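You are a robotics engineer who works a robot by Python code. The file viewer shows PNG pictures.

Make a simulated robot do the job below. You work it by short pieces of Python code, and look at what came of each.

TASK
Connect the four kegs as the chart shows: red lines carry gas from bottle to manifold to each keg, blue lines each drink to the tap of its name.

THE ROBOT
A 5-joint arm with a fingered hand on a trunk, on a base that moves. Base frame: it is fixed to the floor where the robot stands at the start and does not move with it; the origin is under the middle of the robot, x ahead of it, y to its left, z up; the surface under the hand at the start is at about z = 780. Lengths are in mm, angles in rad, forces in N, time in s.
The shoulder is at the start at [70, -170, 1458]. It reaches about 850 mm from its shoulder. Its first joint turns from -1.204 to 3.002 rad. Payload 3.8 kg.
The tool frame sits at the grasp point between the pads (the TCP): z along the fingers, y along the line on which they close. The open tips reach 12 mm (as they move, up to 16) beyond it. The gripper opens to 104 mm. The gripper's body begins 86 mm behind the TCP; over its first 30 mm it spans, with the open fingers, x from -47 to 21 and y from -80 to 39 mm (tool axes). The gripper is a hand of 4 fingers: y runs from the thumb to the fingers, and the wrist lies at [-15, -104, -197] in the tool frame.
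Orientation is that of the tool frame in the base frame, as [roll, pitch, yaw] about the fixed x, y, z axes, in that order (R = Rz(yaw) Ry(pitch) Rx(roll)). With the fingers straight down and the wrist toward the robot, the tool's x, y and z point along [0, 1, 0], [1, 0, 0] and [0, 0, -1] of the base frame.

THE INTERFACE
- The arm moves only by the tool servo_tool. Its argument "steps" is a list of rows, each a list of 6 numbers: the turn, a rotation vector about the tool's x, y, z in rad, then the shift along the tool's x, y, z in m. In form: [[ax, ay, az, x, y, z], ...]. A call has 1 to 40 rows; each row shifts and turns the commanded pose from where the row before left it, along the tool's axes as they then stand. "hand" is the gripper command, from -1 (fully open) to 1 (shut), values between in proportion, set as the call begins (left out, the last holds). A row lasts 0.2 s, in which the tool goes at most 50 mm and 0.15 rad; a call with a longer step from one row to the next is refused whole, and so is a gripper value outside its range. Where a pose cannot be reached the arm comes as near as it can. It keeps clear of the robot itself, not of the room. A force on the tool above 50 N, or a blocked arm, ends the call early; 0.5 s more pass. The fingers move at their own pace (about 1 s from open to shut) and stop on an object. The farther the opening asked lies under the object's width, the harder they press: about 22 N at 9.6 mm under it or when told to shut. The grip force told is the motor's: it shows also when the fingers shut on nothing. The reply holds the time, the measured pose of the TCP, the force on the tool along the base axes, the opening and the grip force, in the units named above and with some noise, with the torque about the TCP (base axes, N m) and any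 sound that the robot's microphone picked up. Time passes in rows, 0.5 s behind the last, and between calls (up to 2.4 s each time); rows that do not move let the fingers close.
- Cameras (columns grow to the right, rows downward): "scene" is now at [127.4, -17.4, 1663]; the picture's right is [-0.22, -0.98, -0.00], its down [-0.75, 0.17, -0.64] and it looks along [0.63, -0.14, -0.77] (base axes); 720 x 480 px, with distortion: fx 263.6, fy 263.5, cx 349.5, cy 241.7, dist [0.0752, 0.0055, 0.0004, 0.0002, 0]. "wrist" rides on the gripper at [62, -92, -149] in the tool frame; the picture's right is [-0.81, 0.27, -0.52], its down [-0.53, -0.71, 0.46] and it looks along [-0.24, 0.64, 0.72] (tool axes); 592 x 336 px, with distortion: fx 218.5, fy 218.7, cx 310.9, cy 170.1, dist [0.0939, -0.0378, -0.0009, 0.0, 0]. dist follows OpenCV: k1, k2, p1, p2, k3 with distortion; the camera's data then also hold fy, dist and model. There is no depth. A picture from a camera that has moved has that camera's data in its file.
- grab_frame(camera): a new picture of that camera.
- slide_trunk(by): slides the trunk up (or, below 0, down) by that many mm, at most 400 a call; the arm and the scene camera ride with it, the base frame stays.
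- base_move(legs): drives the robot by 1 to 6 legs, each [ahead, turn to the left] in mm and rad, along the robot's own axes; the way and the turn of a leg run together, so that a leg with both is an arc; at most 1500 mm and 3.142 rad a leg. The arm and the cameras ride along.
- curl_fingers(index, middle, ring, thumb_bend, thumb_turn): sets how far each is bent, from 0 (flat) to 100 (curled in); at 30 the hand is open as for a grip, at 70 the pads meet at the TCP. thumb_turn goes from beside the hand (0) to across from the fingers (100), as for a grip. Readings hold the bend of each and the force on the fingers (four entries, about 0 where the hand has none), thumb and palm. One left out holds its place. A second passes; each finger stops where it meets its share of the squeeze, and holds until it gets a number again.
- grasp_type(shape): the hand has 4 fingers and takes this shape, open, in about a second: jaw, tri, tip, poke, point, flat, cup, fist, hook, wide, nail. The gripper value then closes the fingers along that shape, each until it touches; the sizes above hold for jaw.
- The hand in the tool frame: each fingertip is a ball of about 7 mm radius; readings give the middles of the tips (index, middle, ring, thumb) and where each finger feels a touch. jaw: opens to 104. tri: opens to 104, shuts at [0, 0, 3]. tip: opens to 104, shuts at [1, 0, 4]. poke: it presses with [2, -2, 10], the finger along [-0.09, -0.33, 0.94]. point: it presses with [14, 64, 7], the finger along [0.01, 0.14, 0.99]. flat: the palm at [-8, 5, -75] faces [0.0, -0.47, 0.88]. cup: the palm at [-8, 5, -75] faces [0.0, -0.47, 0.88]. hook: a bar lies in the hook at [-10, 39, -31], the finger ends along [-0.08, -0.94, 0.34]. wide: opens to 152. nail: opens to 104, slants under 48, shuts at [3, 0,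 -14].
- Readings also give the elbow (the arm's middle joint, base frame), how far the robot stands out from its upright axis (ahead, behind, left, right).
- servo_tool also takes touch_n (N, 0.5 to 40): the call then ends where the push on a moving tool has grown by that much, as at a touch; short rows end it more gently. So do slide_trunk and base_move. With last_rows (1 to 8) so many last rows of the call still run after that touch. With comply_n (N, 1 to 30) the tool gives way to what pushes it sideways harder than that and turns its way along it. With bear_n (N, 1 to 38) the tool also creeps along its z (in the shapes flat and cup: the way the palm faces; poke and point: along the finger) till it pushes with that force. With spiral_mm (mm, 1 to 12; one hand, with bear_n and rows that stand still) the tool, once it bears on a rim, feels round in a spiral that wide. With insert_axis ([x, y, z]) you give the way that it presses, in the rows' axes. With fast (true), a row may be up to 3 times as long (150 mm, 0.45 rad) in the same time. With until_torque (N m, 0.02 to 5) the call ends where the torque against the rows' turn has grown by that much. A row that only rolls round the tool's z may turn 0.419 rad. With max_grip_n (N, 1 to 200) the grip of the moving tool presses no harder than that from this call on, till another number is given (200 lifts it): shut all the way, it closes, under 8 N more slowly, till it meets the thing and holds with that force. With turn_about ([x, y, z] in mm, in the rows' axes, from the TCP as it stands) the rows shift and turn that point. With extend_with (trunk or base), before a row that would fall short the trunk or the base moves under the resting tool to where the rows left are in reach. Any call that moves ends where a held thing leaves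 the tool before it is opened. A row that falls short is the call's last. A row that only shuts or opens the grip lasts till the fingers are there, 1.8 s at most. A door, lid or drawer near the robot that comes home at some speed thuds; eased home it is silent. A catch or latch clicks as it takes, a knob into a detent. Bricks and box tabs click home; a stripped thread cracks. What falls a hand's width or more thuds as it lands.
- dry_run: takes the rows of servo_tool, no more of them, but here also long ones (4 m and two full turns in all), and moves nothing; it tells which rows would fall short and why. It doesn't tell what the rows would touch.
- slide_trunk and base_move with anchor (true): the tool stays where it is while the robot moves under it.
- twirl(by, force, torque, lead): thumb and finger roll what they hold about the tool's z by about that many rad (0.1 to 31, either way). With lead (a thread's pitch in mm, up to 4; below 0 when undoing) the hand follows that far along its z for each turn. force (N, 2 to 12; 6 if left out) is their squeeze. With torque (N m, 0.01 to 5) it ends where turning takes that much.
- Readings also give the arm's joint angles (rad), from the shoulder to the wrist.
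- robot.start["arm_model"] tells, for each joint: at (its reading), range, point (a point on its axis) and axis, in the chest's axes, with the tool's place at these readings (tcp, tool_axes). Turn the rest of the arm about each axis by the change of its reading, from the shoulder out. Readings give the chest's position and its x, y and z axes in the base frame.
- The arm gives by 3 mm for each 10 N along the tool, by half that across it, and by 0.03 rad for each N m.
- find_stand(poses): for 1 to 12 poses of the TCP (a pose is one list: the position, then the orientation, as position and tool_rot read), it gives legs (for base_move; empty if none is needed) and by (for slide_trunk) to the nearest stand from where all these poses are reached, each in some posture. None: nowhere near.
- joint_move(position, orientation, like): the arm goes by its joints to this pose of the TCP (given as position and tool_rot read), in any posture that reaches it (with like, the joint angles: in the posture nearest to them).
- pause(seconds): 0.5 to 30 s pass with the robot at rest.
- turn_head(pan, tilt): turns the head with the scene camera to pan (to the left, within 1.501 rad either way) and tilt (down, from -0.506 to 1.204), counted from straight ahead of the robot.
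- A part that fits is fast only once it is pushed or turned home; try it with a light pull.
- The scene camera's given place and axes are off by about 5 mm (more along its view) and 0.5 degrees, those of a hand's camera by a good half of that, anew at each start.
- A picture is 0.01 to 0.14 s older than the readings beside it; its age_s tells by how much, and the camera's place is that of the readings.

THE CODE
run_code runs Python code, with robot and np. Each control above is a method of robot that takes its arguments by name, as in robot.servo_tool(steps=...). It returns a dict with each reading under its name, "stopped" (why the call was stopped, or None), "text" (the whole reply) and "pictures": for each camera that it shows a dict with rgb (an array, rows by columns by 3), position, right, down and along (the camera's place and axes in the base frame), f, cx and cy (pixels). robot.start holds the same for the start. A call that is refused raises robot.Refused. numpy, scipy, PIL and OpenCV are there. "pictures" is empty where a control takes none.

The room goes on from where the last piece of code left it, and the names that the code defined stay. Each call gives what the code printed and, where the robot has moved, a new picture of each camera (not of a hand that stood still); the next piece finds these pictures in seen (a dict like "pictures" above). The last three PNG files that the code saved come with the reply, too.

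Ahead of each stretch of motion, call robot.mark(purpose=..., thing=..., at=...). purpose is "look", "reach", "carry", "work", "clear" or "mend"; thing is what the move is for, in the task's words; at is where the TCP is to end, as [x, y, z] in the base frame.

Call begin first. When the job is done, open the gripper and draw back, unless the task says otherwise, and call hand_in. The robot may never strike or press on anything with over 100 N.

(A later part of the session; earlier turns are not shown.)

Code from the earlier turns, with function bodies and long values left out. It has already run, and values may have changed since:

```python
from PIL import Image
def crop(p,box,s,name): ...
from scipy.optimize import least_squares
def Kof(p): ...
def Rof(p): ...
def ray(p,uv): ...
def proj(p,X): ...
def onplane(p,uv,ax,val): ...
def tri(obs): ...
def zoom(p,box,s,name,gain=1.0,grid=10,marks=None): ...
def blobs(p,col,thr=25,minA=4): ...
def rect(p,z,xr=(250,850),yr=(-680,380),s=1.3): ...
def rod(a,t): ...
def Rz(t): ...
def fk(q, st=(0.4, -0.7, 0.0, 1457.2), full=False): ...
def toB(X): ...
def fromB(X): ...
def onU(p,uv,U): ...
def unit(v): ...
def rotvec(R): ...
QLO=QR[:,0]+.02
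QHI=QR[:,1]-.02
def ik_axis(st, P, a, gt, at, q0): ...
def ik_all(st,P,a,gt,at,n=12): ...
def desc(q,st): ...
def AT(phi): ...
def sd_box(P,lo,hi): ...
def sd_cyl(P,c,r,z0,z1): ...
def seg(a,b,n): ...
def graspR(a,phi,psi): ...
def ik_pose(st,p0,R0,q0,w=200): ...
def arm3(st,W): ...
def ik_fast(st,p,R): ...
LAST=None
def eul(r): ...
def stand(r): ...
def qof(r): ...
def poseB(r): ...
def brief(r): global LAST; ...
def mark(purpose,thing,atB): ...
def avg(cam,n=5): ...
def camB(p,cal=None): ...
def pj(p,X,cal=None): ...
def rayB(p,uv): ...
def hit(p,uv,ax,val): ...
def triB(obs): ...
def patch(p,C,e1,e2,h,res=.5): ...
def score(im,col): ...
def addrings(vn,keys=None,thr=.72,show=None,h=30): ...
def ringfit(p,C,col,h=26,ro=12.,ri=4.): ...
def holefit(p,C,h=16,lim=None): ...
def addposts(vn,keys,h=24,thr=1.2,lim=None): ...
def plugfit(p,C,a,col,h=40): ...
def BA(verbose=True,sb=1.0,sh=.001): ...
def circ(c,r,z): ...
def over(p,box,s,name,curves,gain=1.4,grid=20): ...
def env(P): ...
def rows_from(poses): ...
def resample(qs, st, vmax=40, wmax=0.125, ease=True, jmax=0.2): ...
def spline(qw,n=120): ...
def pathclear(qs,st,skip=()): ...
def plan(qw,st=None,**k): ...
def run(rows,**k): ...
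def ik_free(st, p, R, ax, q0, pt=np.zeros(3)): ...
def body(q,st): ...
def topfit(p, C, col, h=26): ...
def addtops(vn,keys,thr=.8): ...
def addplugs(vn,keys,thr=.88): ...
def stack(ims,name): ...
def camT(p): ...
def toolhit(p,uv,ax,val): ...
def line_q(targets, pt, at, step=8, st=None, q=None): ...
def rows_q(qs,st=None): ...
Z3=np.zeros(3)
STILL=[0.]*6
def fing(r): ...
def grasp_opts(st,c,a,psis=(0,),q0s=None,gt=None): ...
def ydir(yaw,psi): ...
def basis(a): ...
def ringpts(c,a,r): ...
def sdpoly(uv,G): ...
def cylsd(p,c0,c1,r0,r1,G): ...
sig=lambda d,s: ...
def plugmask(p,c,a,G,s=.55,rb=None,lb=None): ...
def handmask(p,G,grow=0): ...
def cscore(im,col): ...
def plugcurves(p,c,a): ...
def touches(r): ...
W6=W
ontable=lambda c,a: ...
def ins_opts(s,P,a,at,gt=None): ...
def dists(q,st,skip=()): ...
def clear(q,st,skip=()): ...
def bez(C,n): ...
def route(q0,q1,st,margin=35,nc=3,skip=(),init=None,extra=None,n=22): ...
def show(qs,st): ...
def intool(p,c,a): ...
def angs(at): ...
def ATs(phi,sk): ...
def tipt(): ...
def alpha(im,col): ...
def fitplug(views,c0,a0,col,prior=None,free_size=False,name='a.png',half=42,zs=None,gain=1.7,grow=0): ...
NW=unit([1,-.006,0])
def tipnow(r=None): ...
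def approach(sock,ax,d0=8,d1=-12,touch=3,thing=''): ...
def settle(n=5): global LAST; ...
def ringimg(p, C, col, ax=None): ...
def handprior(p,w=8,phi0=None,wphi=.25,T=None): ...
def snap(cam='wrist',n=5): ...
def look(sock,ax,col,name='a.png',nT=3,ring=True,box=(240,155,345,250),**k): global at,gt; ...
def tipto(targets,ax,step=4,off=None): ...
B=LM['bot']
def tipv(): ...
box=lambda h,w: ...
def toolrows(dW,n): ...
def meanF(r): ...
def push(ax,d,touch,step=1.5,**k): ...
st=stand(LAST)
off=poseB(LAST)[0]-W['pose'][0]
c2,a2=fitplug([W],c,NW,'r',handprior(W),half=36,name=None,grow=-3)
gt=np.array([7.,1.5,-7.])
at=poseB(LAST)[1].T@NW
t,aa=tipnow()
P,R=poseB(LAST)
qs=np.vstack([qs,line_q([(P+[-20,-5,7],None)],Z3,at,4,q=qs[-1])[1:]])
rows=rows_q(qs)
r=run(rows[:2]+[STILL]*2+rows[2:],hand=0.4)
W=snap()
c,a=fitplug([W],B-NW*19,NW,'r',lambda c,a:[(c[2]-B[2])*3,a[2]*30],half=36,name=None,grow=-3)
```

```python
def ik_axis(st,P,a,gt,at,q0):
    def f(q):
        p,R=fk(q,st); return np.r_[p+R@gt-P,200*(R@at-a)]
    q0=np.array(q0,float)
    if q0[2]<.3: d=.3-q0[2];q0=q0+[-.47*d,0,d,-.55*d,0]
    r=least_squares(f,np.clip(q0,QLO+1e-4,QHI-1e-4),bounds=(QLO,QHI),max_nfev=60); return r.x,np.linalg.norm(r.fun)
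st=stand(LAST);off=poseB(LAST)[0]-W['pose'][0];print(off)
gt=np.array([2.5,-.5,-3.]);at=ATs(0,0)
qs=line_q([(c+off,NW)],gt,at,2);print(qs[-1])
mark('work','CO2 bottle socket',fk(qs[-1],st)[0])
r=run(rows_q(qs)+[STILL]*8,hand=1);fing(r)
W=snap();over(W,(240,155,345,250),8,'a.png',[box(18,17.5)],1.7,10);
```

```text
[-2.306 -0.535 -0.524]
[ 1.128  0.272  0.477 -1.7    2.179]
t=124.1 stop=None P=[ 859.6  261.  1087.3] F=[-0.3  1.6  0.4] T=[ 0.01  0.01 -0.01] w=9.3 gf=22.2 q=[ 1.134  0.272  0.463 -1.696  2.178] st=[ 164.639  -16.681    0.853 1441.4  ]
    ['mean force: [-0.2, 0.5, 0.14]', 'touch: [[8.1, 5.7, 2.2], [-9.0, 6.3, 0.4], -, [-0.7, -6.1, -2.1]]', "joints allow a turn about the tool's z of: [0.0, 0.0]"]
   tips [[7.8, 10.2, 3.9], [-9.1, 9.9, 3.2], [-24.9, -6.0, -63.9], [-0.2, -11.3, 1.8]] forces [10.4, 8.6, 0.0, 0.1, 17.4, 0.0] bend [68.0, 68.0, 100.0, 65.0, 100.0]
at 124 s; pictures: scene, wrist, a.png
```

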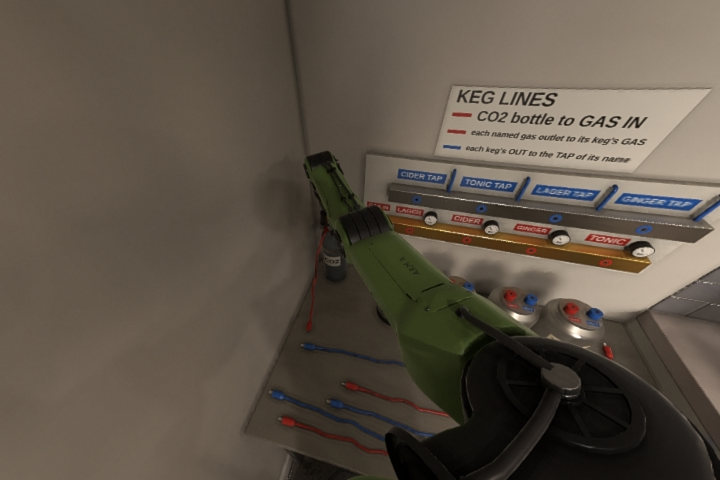

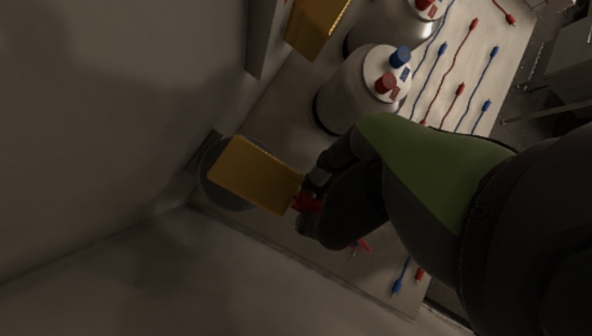

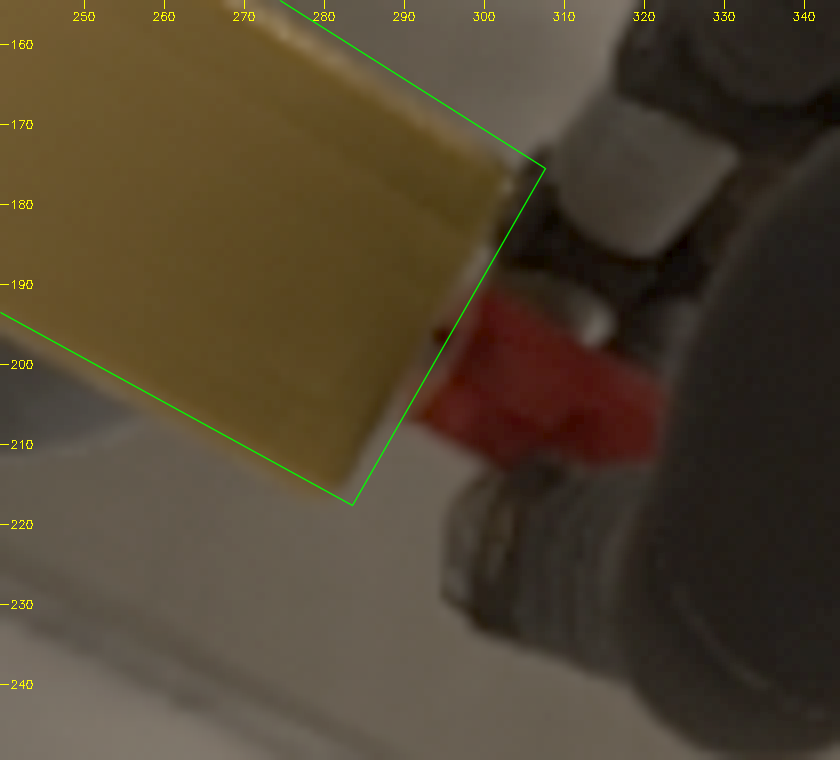

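```python
at=poseB(LAST)[1].T@NW
r=push(-NW,6,4,step=.8)
r=robot.pause(seconds=.5);brief(r)
W=snap();over(W,(240,155,345,250),8,'a.png',[box(18,17.5)],1.7,10);
```

```text
t=125.5 stop=stopped in row 4: the force on the tool changed by as much as was asked; the commanded pose now lies on the row's line, as far along as the tool got P=[ 859.1  260.9 1087.2] F=[ 2.2  2.2 -0.1] T=[-0.    0.01  0.05] w=9.3 gf=22.0 q=[ 1.124  0.271  0.489 -1.71   2.18 ] st=[ 165.73   -16.542    0.853 1439.6  ]
    ['touch: [[7.5, 5.9, 2.1], [-9.5, 6.0, 1.1], -, [-0.1, -7.1, -2.0]]', "joints allow a turn about the tool's z of: [0.0, 0.0]", "stopped in row 4: the force on the tool changed by as much as was asked; the commanded pose now lies on the row's line, as far along as the tool got"]
   went [-0.5  0.  -0.1] [ 1.098  0.266  0.54  -1.743  2.187]
   tips [[7.8, 10.2, 3.9], [-9.1, 9.9, 3.2], [-24.9, -4.0, -66.6], [-0.2, -11.3, 1.8]] forces [10.1, 8.5, 0.1, 0.0, 17.1, 0.0] bend [68.0, 69.0, 100.0, 65.0, 100.0]
t=126.0 stop=None P=[ 859.1  260.9 1087.2] F=[2.8 2.3 0.5] T=[-0.02  0.02  0.02] w=9.3 gf=22.4 q=[ 1.124  0.271  0.489 -1.71   2.18 ] st=[ 165.743  -16.641    0.853 1439.6  ]
    ['mean force: [2.65, 1.16, 0.17]', 'touch: [[8.2, 6.0, 2.6], [-8.8, 5.4, 0.6], -, [0.7, -7.4, -2.1]]']
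at 126 s; pictures: scene, wrist, a.png
```

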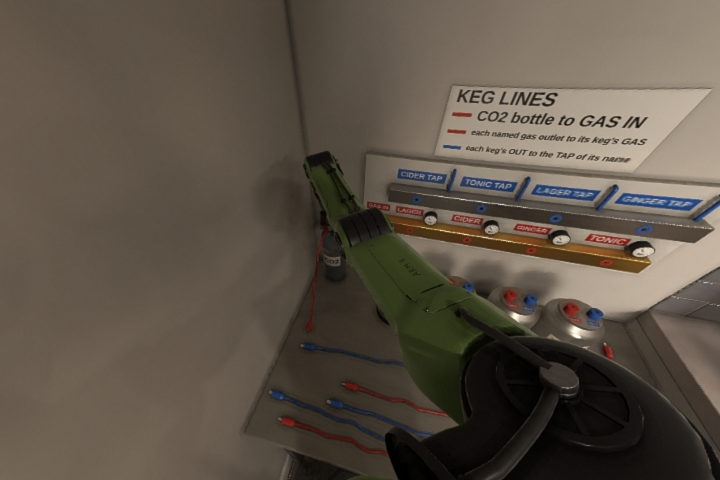

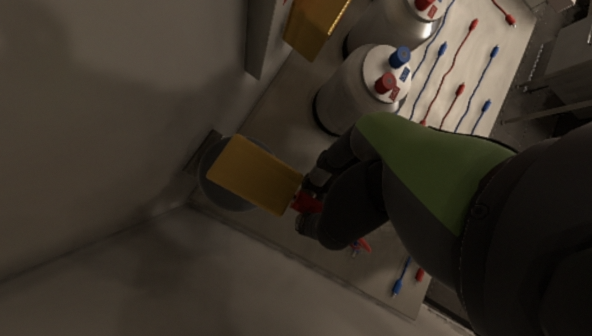

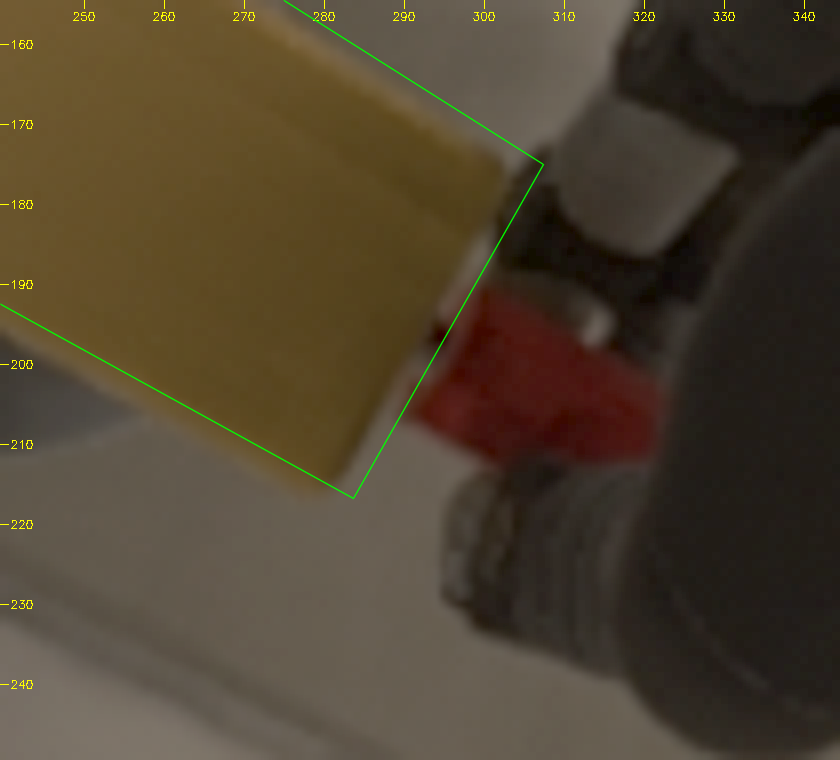

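```python
st=stand(LAST);t,aa=tipnow()
for z in(1440,1410,1390,1370):
    s=(*st[:3],z);print(z,[ik_axis(s,t+NW*d,aa,tipt(),at,qof(LAST)) for d in(0,20)])
r=robot.slide_trunk(by=-45,anchor=True,touch_n=7);brief(r);fing(r);print(tipnow()[0]-t,tipnow()[1])
```

```text
1440 [(array([ 1.121,  0.271,  0.491, -1.711,  2.18 ]), np.float64(1.3783687265650875e-13)), (array([ 1.31 ,  0.297,  0.087, -1.447,  2.14 ]), np.float64(2.735324836325233))]
1410 [(array([ 1.123,  0.276,  0.591, -1.814,  2.174]), np.float64(3.26503728691822e-13)), (array([ 1.272,  0.298,  0.276, -1.619,  2.141]), np.float64(3.4595266391193937e-13))]
1390 [(array([ 1.133,  0.28 ,  0.639, -1.872,  2.17 ]), np.float64(9.662739780062554e-13)), (array([ 1.256,  0.3  ,  0.38 , -1.711,  2.14 ]), np.float64(2.772246953413137e-13))]
1370 [(array([ 1.149,  0.284,  0.677, -1.922,  2.165]), np.float64(6.812382732812972e-13)), (array([ 1.258,  0.303,  0.445, -1.779,  2.137]), np.float64(6.297634564643726e-13))]
t=129.3 stop=None P=[ 858.3  261.9 1087.6] F=[ 1.3  2.2 -0.7] T=[ 0.   -0.01 -0.05] w=9.3 gf=21.5 q=[ 1.134  0.278  0.623 -1.857  2.173] st=[ 165.025  -17.338    0.853 1395.6  ]
    ['touch: [[8.1, 6.7, 1.3], [-7.8, 6.5, -0.7], -, [-0.6, -5.3, -0.6]]']
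   tips [[8.2, 7.5, 4.6], [-9.1, 9.9, 3.2], [-24.9, -4.0, -66.6], [-0.1, -10.1, 1.3]] forces [9.6, 7.5, 0.1, 0.0, 16.3, 0.0] bend [69.0, 69.0, 100.0, 65.0, 100.0]
[-0.732  0.93   0.342] [ 1.    -0.008 -0.   ]
at 129 s; pictures: scene, wrist
```

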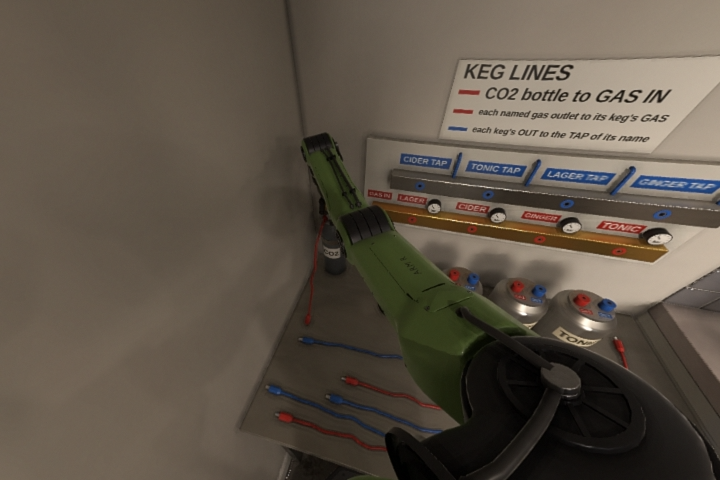

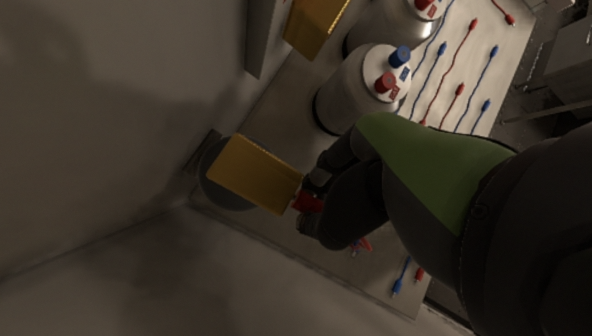

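```python
def wiggle_q(piv,ax,amp=5,turns=2,per=10,adv=0,shift=(0,0,0)):
    P,R=poseB(LAST);c0=P+R@piv;a0=R@at;b1,b2=basis(ax);n=int(turns*per)+3;tg=[]
    for i in range(1,n+1):
        A=np.radians(amp)*min(1,i/3,(n-i)/3);th=2*np.pi*i/per
        tg.append((c0+ax*adv*min(1,i/3)+np.array(shift)*min(1,i/3),unit(a0+A*(np.cos(th)*b1+np.sin(th)*b2))))
    st=stand(LAST);q=qof(LAST);pf,Rf=fk(q,st);off=pf+Rf@piv-c0;qs=[q]
    for c_,a_ in tg: q,e=ik_axis(st,c_+off,unit(a_+Rf@at-a0),piv,at,q);qs.append(q)
    return np.array(qs)
piv=np.array([24.,0,-3.]);qs=wiggle_q(piv,NW,4.5,2,10,0,(0,1,0));print(qs.min(0),qs.max(0))
P0=poseB(LAST)[0]
r=robot.servo_tool(steps=rows_q(qs)+[STILL]*2,bear_n=10,insert_axis=[float(v) for v in at]);brief(r);fing(r);print(poseB(r)[0]-P0)
W=snap();over(W,(240,155,345,250),8,'a.png',[box(18,17.5)],1.7,10);
```

```text
[ 1.034  0.271  0.267 -1.878  2.092] [ 1.308  0.285  0.816 -1.73   2.256]
t=130.2 stop=None P=[ 859.   260.4 1085.5] F=[-4.8  2.2 -2.3] T=[ 0.03  0.   -0.04] w=9.0 gf=22.7 q=[ 1.223  0.281  0.435 -1.789  2.171] st=[ 164.044  -16.757    0.853 1394.2  ]
    ['touch: [[7.3, 6.7, -1.1], [-8.8, 8.3, -2.0], -, [-1.2, -5.6, -3.0]]', 'out of reach, approached as far as the arm can: row 2 (row 2: the arm is stretched; short by 0.0 mm and 0.0 rad)', "joints allow a turn about the tool's z of: [0.0, 0.0]"]
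   tips [[7.3, 8.8, 4.3], [-9.2, 9.0, 3.7], [-24.9, -4.0, -66.6], [-0.9, -8.5, 1.2]] forces [10.2, 7.8, 0.0, 0.0, 15.1, 0.0] bend [69.0, 69.0, 100.0, 65.0, 100.0]
[ 0.699 -1.524 -2.1  ]
at 130 s; pictures: scene, wrist, a.png
```

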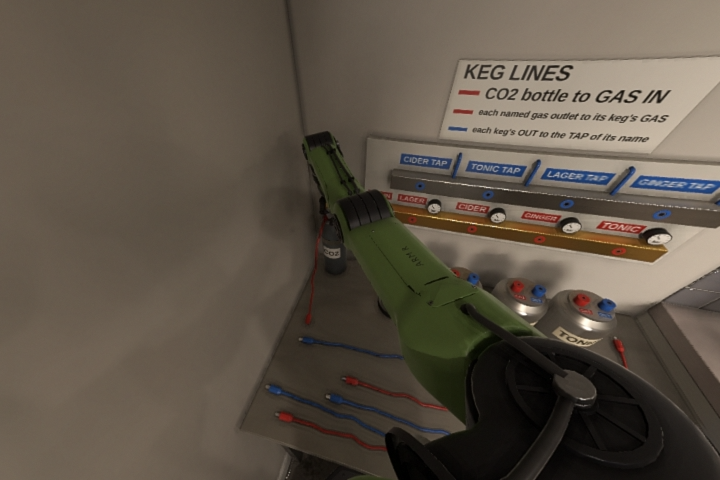

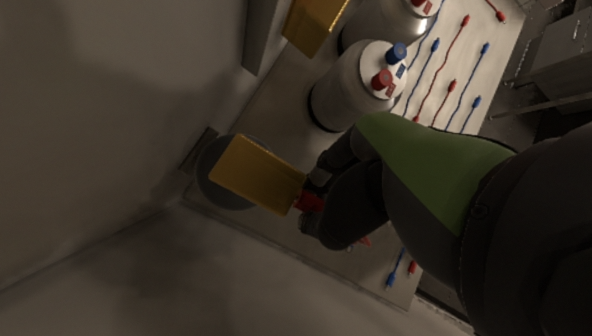

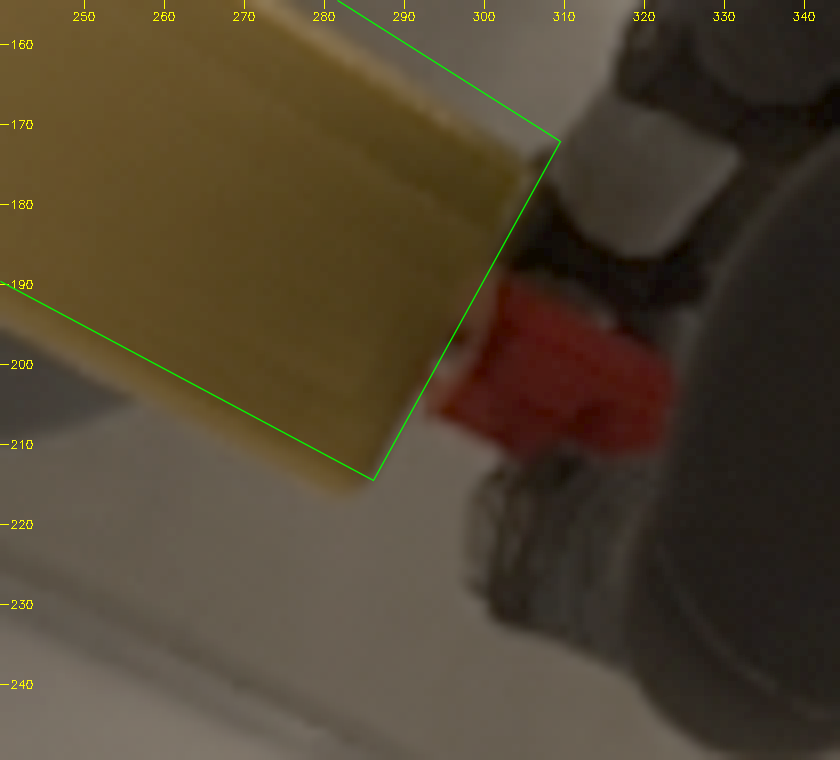

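```python
def circle_q(ax,amp=2.,turns=3,per=8,adv=4,shift=(0,0,0),a1=None):
    t,aa=tipnow();b1,b2=basis(ax);n=int(turns*per)+3;tg=[]
    for i in range(1,n+1):
        A=amp*min(1,i/3,(n-i)/(per*1.2));th=2*np.pi*i/per;s=min(1,i/4)
        tg.append((t+(ax*adv+np.array(shift))*s+A*(np.cos(th)*b1+np.sin(th)*b2),unit(aa+((aa if a1 is None else a1)-aa)*s)))
    return line_q(tg,tipt(),at,50)
gt=np.array([-1.,1,-4.]);print(tipnow()[1])
qs=circle_q(NW,2.2,3,8,4.5,(0,.5,-.5),NW);print(qs.min(0),qs.max(0))
P0=poseB(LAST)[0]
r=run(rows_q(qs)+[STILL]*2);fing(r);print(poseB(r)[0]-P0)
W=snap();over(W,(240,155,345,250),8,'a.png',[box(18,17.5)],1.7,10);
```

```text
[ 0.999 -0.017 -0.04 ]
[ 1.166  0.281  0.435 -1.81   2.162] [ 1.223  0.286  0.546 -1.785  2.171]
t=136.5 stop=None P=[ 862.5  264.4 1082.9] F=[-9.4  3.6 -4.5] T=[ 0.07  0.03 -0.13] w=0.1 gf=22.5 q=[ 1.183  0.279  0.501 -1.789  2.166] st=[ 163.917  -15.765    0.853 1394.9  ]
    ['mean force: [-10.06, 4.6, -5.4]', 'touch: [[10.6, 6.6, -4.8], [-5.3, 3.6, -4.1], -, [-0.6, -5.1, -5.9]]', "joints allow a turn about the tool's z of: [0.0, 0.0]"]
   tips [[9.8, 6.6, 3.9], [-7.3, 2.1, 1.9], [-24.9, -4.0, -66.6], [-0.3, -5.8, 0.8]] forces [15.6, 11.5, 0.0, 0.0, 21.3, 0.0] bend [69.0, 72.0, 100.0, 69.0, 100.0]
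[ 3.425  3.966 -2.6  ]
at 137 s; pictures: scene, wrist, a.png
```

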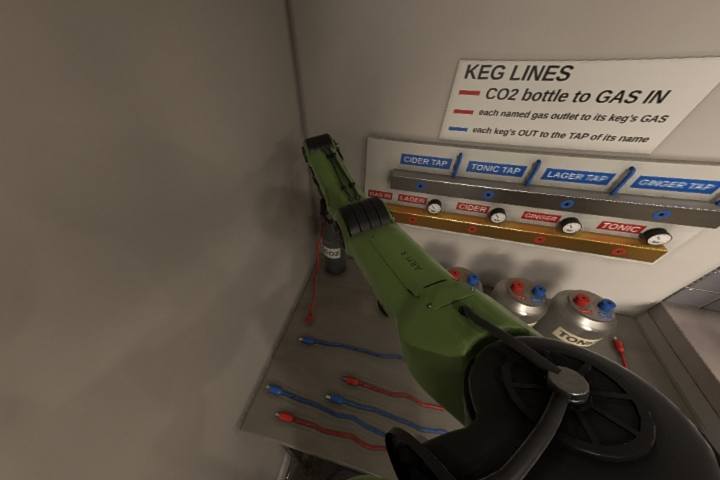

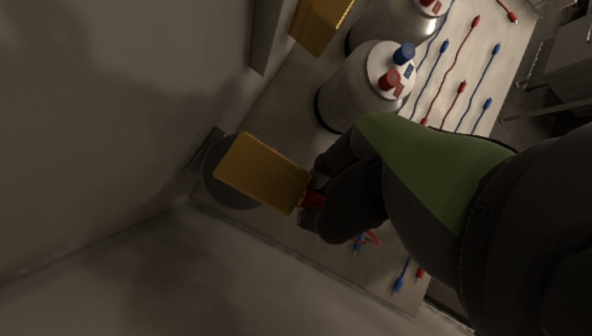

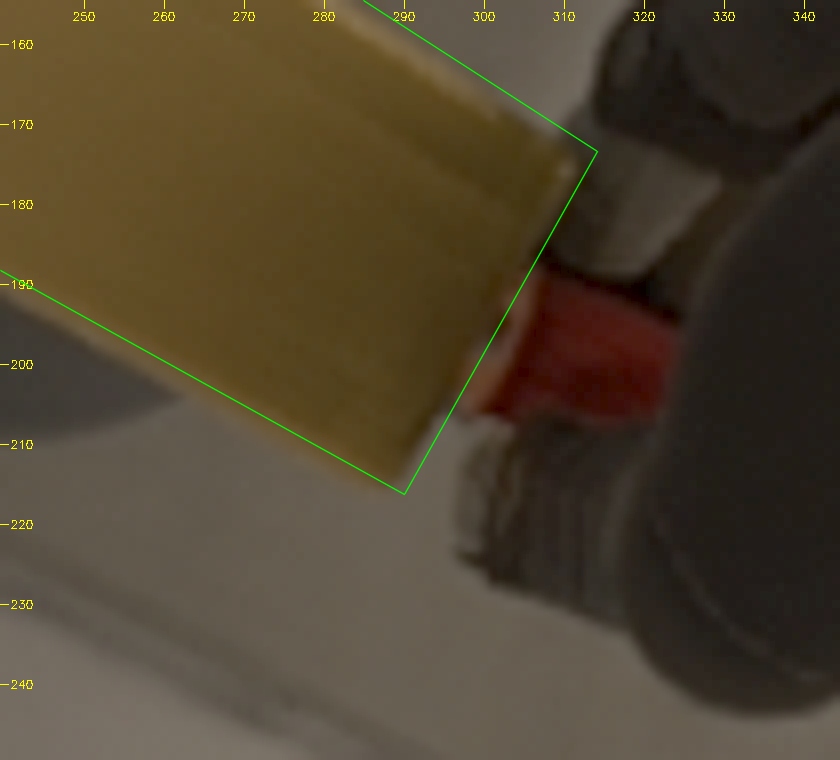

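```python
P,R=poseB(LAST);mark('clear','CO2 bottle socket',P+[-45,0,15])
qs=line_q([(P+[-5,-1,1],None)],Z3,at,2.7);qs=np.vstack([qs,line_q([(P+[-20,-3,6],None),(P+[-42,-8,16],unit([1,.05,.15]))],Z3,at,7,q=qs[-1])[1:]]);rows=rows_q(qs)
r=run(rows[:2]+[STILL]*2+rows[2:],hand=0.3);fing(r)
W=snap(n=8);W9=W;S=snap('scene',8);c,a=fitplug([W],B-NW*19,NW,'r',lambda c,a:[(c[2]-B[2]+19*a[2])*3],half=36,name=None,grow=-3);print(c-B,a,intool(W,c,a))
uv=pj(W,c);i1=over(W,(uv[0]-45,uv[1]-35,uv[0]+35,uv[1]+35),10,None,[],1.7,10)
i2=zoom(W6,(0,190,80,260),10,None,1.9,10);Image.fromarray(np.hstack([i1,i2])).save('a.png')
uv=pj(S,B);over(S,(uv[0]-40,uv[1]-20,uv[0]+30,uv[1]+60),10,'b.png',plugcurves(S,c,a)[:2],1.6,10);
```

```text
IK error 11.26681452282499
t=139.3 stop=None P=[ 832.9  259.6 1098.2] F=[ 0.3  0.  -0.2] T=[-0.    0.01 -0.02] w=37.1 gf=0.0 q=[ 0.866  0.267  1.194 -1.983  2.178] st=[ 164.704  -17.984    0.853 1394.1  ]
    ["joints allow a turn about the tool's z of: [0.0, 0.0]"]
   tips [[8.9, 25.3, 4.6], [-8.4, 25.0, 4.2], [-25.4, -6.9, -55.7], [0.1, -26.0, 3.5]] forces [0.0, 0.0, 0.1, 0.0, 0.0, 0.0] bend [56.0, 56.0, 95.0, 56.0, 100.0]
[-20.865   1.879  -0.391] [ 1.    -0.005  0.021] (array([24.882,  7.51 ,  9.908]), array([0.986, 0.134, 0.098]))
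at 139 s; pictures: scene, wrist, a.png, b.png
```

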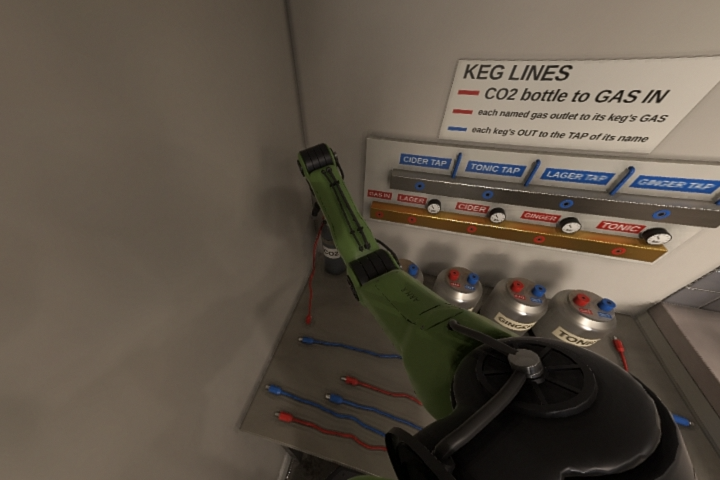

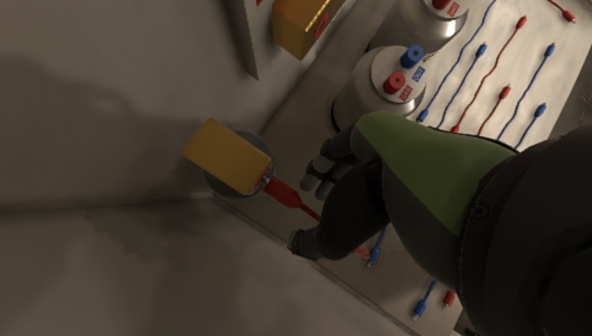

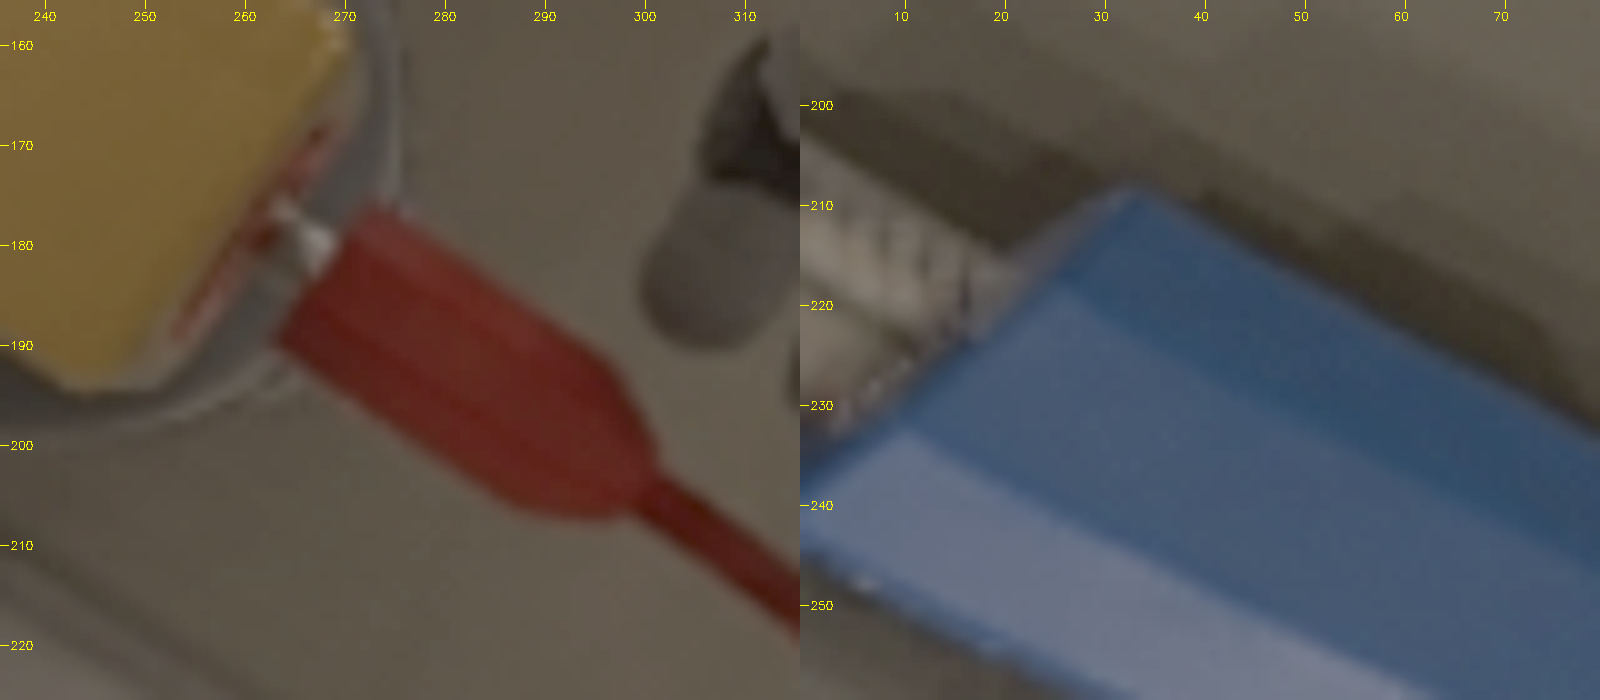

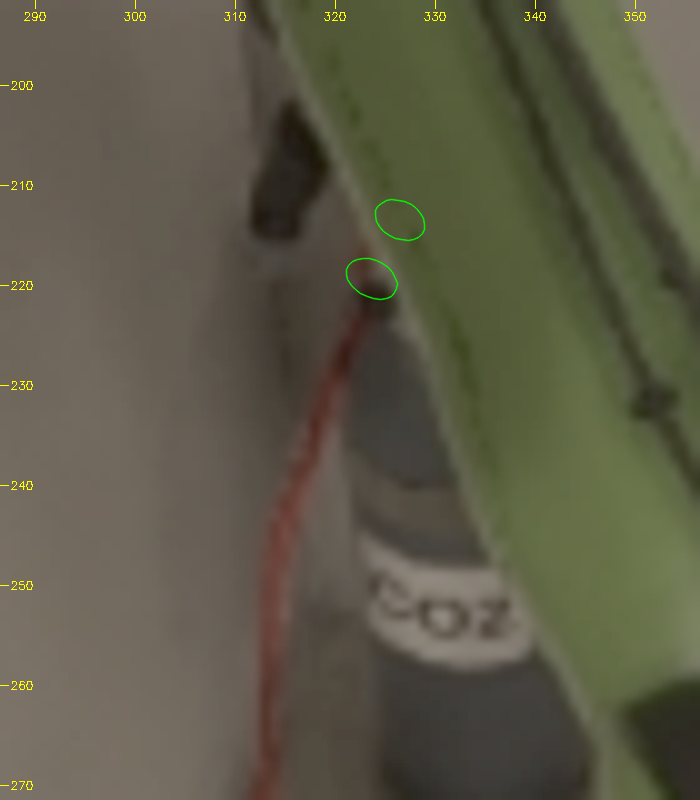

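```python
def pauseF(s=1.):
    global LAST
    LAST=robot.pause(seconds=s);return meanF(LAST)
F0=pauseF();print('free',F0)
off=poseB(LAST)[0]-W['pose'][0];print(off)
mark('reach','plug in the CO2 bottle',c)
r=robot.grasp_type(shape='tip');brief(r);st=stand(r)
gt=np.array([2.,-1.,2.5]);at=ATs(0,0);cB=c.copy()
qs=line_q([(c+off+[-12,0,3],NW),(c+off,NW)],gt,at,6);print(qs[-1],pathclear(qs,st))
r=run(rows_q(qs),hand=.4);fing(r)
W=snap();c,a=fitplug([W],cB,NW,'r',lambda c,a:[(c[2]-B[2]+19*a[2])*3,a[2]*20],half=36,name=None,grow=-3);print(c-B,a,intool(W,c,a))
over(W,(240,155,345,250),8,'a.png',plugcurves(W,c,a),1.7,10);
```

```text
free [-0.333  0.159 -0.14 ]
[-0.611 -1.924 -1.442]
t=141.2 stop=None P=[ 833.1  257.1 1097. ] F=[-0.3 -0.6 -0.5] T=[ 0.01 -0.01  0.01] w=99.1 gf=0.0 q=[ 0.864  0.269  1.194 -1.981  2.178] st=[ 164.531  -18.207    0.853 1394.1  ]
[ 1.12   0.284  0.664 -1.884  2.167] (21, 'bottle', 18, 7)
t=143.1 stop=None P=[ 856.8  255.7 1091.5] F=[ 0.2  0.5 -0.5] T=[-0.02 -0.01  0.  ] w=30.8 gf=0.0 q=[ 1.115  0.283  0.677 -1.894  2.169] st=[ 164.63   -18.195    0.853 1394.1  ]
    ["joints allow a turn about the tool's z of: [0.0, 0.0]"]
   tips [[-0.5, 20.9, 4.2], [-8.5, -3.9, -46.9], [-25.4, -6.9, -55.1], [0.0, -22.8, 3.4]] forces [0.0, 0.0, 0.0, 0.0, 0.1, 0.0] bend [59.0, 93.0, 95.0, 58.0, 100.0]
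[-19.349   2.148  -0.299] [ 1.    -0.011  0.015] (array([ 3.653, -2.543,  2.454]), array([ 1.   , -0.   , -0.016]))
at 143 s; pictures: scene, wrist, a.png
```

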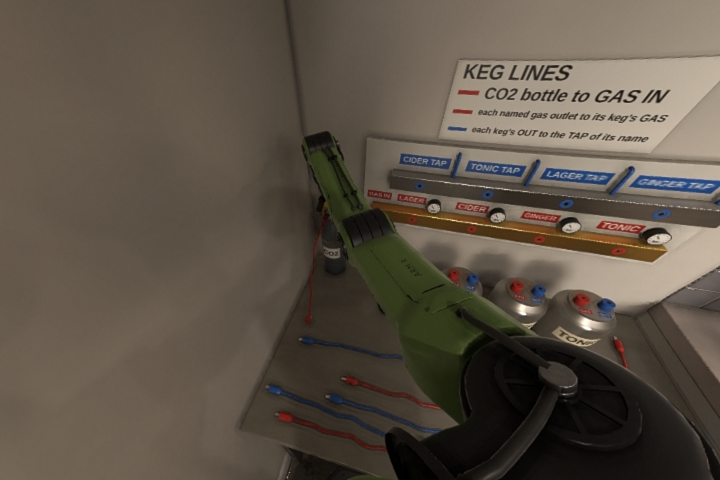

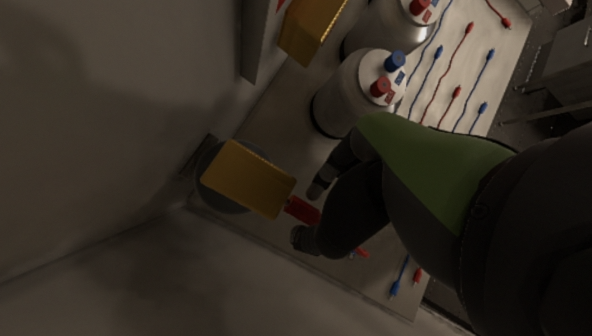

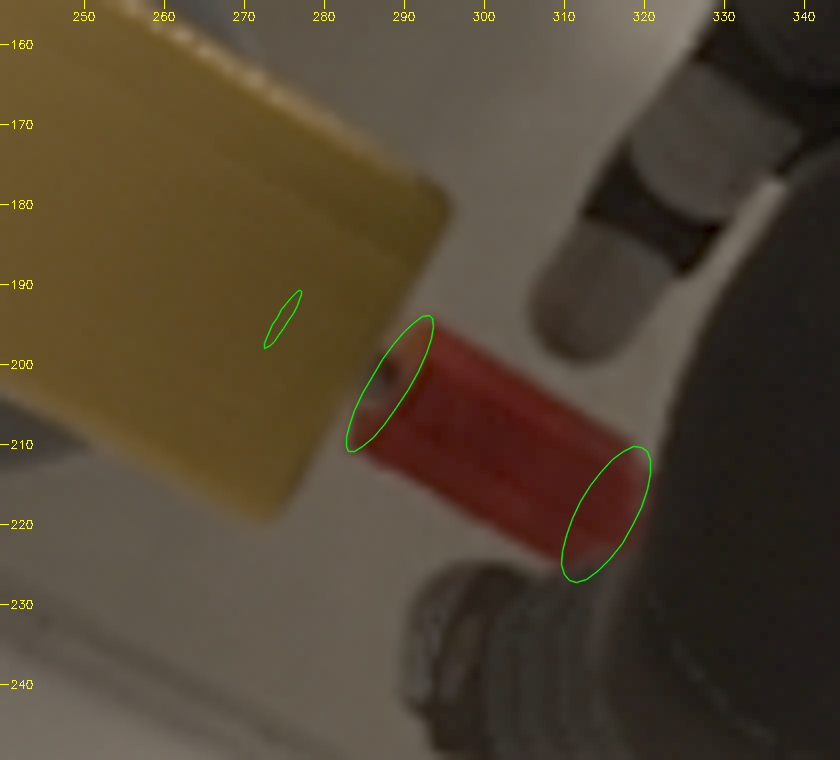

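```python
def boxoff(W):
    # shift (U,V) of the regulator's top face in this view
    top=lambda x:np.array([B+[x[0],x[1]+17,18],B+[x[0],x[1]-17,18],B+[x[0]+45,x[1]-17,18],B+[x[0]+45,x[1]+17,18]])
    uv=pj(W,top([0,0]));lo=(uv.min(0)-8).astype(int);hi=(uv.max(0)+8).astype(int);im=W['rgb'][lo[1]:hi[1],lo[0]:hi[0]].astype(float)
    G=np.stack(np.meshgrid(np.arange(lo[0],hi[0]),np.arange(lo[1],hi[1])),-1).astype(float)
    ob=np.clip(((im[...,1]-im[...,2])/(im.sum(-1)+10)-.06)/.12,0,1)
    w=sdpoly(pj(W,np.array([B+[-9,25,18],B+[-9,-25,18],B+[30,-25,18],B+[30,25,18]])),G)<0
    return least_squares(lambda x:((sig(sdpoly(pj(W,top(x)),G),.6)-ob)*w).ravel(),[0,0.],loss='soft_l1',f_scale=.3).x
def gap(W,name='a.png'):
    o=boxoff(W);c,a=fitplug([W],cB,NW,'r',lambda c,a:[(c[2]-B[2])*3,a[2]*40],half=36,name=None,grow=-3);f=c+a*14
    if name: over(W,(240,155,345,250),8,name,plugcurves(W,c,a)+[box(18,17)+[o[0],o[1],0]],1.7,10)
    return 'gap %.1f side %.1f yaw %.1f'%(B[0]+o[0]-f[0],f[1]-B[1]-o[1],np.degrees(a[1]))
print(gap(W,None))
mark('work','plug in the CO2 bottle',cB)
r=run([STILL]*8,hand=1);fing(r);print(pauseF(),gap(snap()))
```

```text
gap 6.4 side -0.4 yaw -0.7
t=145.7 stop=None P=[ 856.6  255.2 1092. ] F=[-0.6 -0.9  0.8] T=[ 0.01 -0.04 -0.04] w=10.3 gf=22.1 q=[ 1.114  0.283  0.681 -1.895  2.169] st=[ 164.333  -18.233    0.853 1394.1  ]
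    ['mean force: [0.16, -0.01, 0.7]', 'touch: [[0.8, 6.8, 5.2], -, -, [-0.1, -8.4, 3.6]]', "joints allow a turn about the tool's z of: [0.0, 0.0]"]
   tips [[1.4, 11.3, 4.5], [-8.1, -1.9, -57.6], [-25.3, -5.3, -65.0], [0.2, -13.5, 2.7]] forces [18.0, 0.0, 0.0, 0.1, 19.5, 0.0] bend [67.0, 100.0, 100.0, 65.0, 100.0]
[0.381 0.018 1.49 ] gap 6.3 side -0.3 yaw -0.4
at 147 s; pictures: scene, wrist, a.png
```

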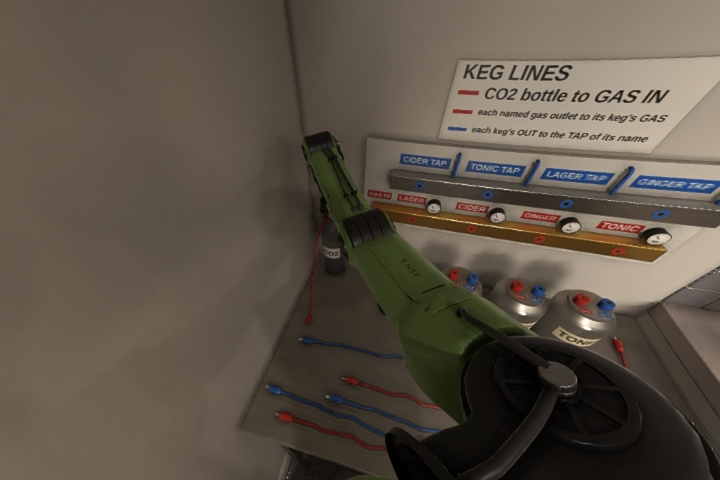

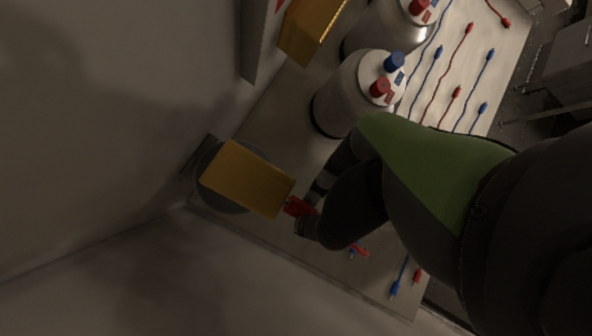

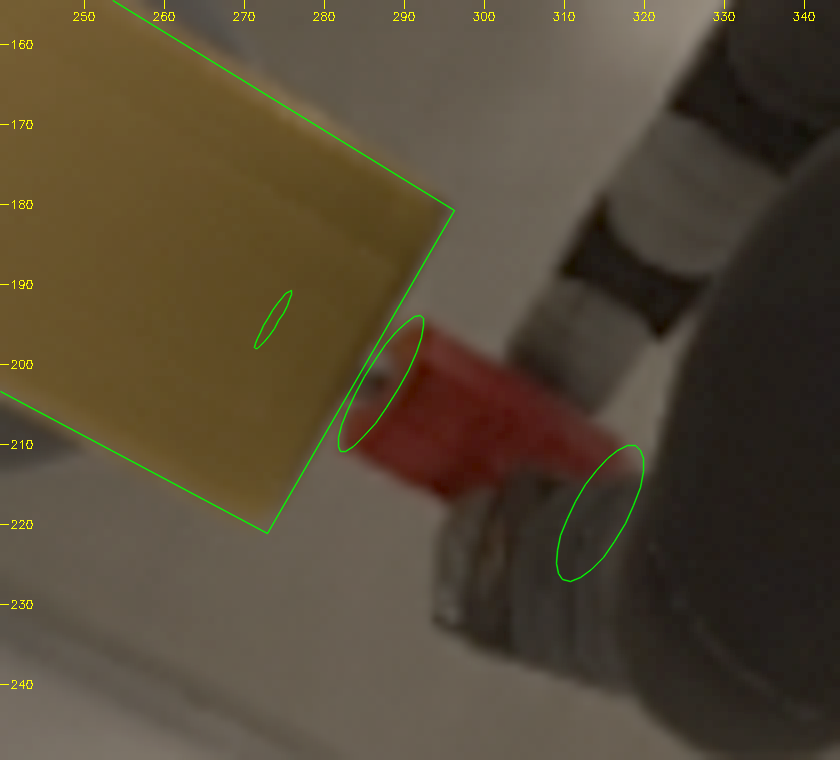

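```python
def shift(d,n=2,**k):
    t,aa=tipnow();d=np.array(d,float);qs=line_q([(t+d,aa)],tipt(),at,max(np.linalg.norm(d)/n,1e-3)+1e-6);r=robot.servo_tool(steps=rows_q(qs)+[STILL]*3,**k)
    global LAST;LAST=r;return r
def extras(r): return [l for l in r['text'].split('\n') if l.split(':')[0] not in ('time_s','position','tool_rot','ft_force','ft_torque','grip_width','gripper_force','shape','bend','finger forces','fingertips','joint angles','elbow','trunk travel left (down, up)','robot x, y, heading','stands out','chest position','chest axes','head pan, tilt','mean force','touch',"joints allow a turn about the tool's z of")]
F=meanF(LAST);Fl=np.array([0,0,-.8])
for i in range(6):
    lat=(F-Fl)*[0,1,1]*.3;r=shift(NW*2.8+lat.clip(-1,1),3);F=meanF(r)
    print(i,F.round(1),poseB(r)[0].round(1),gap(snap(n=3)),r['fingertips'][0],r['fingertips'][3],r['finger forces'],extras(r))
    if F[0]<-19 or r['stopped']: break
```

```text
0 [-4.1 -1.2  0.6] [ 857.4  256.4 1093.1] gap 6.1 side -0.3 yaw 0.4 [1.4, 11.3, 4.5] [-0.3, -12.7, 2.7] [18.5, 0.1, 0.1, 0.0, 18.7, 0.0] []
1 [-8.6 -1.4  0.1] [ 857.9  255.7 1093.1] gap 6.3 side -0.3 yaw -0.4 [1.4, 11.3, 4.5] [-0.9, -13.7, 1.5] [18.9, 0.0, 0.1, 0.1, 18.3, 0.0] []
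2 [-11.2  -1.7   0.4] [ 859.2  256.  1094.1] gap 4.3 side -0.3 yaw 0.1 [1.4, 11.3, 4.5] [-0.9, -13.7, 1.5] [18.3, 0.0, 0.0, 0.0, 17.5, 0.0] []
3 [-13.3  -1.1   1.4] [ 861.7  255.  1095.1] gap 4.0 side -0.4 yaw -1.0 [1.4, 11.3, 4.5] [-1.0, -11.6, 2.1] [17.4, 0.0, 0.1, 0.1, 17.3, 0.0] []
4 [-13.   -1.5   2.4] [ 865.2  254.8 1096. ] gap 4.3 side -0.1 yaw -1.5 [1.4, 11.3, 4.5] [0.1, -11.4, 1.5] [17.5, 0.1, 0.0, 0.1, 17.7, 0.1] []
5 [-14.1  -2.3   2.2] [ 864.6  253.8 1097.6] gap 3.6 side 0.1 yaw -1.8 [1.4, 11.3, 4.5] [0.1, -11.4, 1.5] [17.3, 0.0, 0.1, 0.0, 16.9, 0.1] []
at 155 s; pictures: scene, wrist, a.png
```

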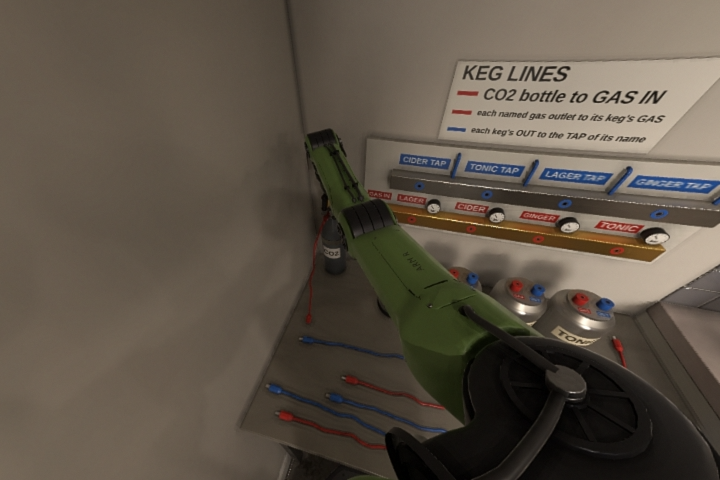

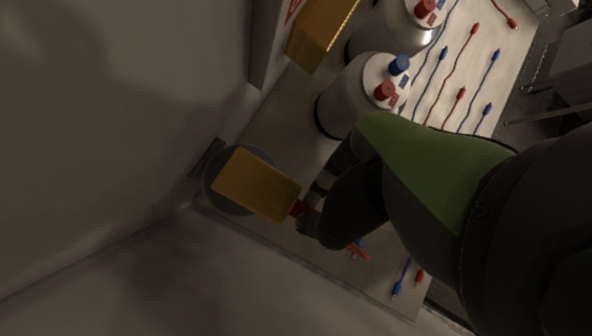

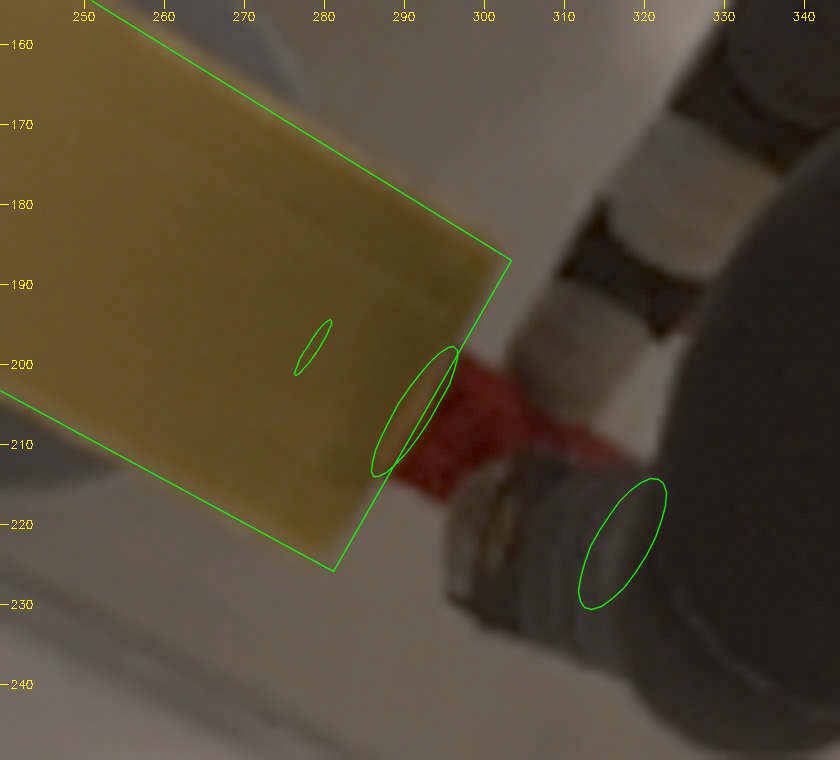

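```python
P,R=poseB(LAST);mark('work','plug in the CO2 bottle',P+[-28,0,-3])
qs=line_q([(P+[-7,0,0],None)],Z3,at,3.6);qs=np.vstack([qs,line_q([(P+[-35,1.5,-5],None)],Z3,at,7,q=qs[-1])[1:]]);rows=rows_q(qs)
r=run(rows[:2]+[STILL]*2+rows[2:],hand=0.45);fing(r)
W=snap(n=8);print(gap(W));c,a=fitplug([W],cB,NW,'r',lambda c,a:[(c[2]-B[2])*3,a[2]*40],half=36,name=None,grow=-3);print(c-B,a,intool(W,c,a))
uv=pj(W,c);over(W,(uv[0]-45,uv[1]-35,uv[0]+55,uv[1]+45),10,'b.png',[],1.7,10);
```

```text
IK error 1.9703406861061796
t=156.9 stop=None P=[ 838.4  256.5 1087.5] F=[ 0.4 -0.5 -0.3] T=[-0.04 -0.01  0.01] w=30.6 gf=0.1 q=[ 1.028  0.265  0.846 -1.972  2.196] st=[ 164.977  -17.747    0.853 1396.4  ]
    ["joints allow a turn about the tool's z of: [0.0, 0.0]"]
   tips [[0.0, 21.4, 4.5], [-9.0, -3.8, -48.0], [-24.8, -7.3, -55.1], [0.3, -22.9, 2.5]] forces [0.0, 0.1, 0.1, 0.1, 0.0, 0.0] bend [58.0, 93.0, 95.0, 58.0, 100.0]
gap 4.0 side -0.1 yaw -0.7
[-17.781   1.445  -0.004] [ 1.    -0.012  0.005] (array([24.171, -3.86 , -2.204]), array([1.   , 0.01 , 0.003]))
at 157 s; pictures: scene, wrist, a.png, b.png
```

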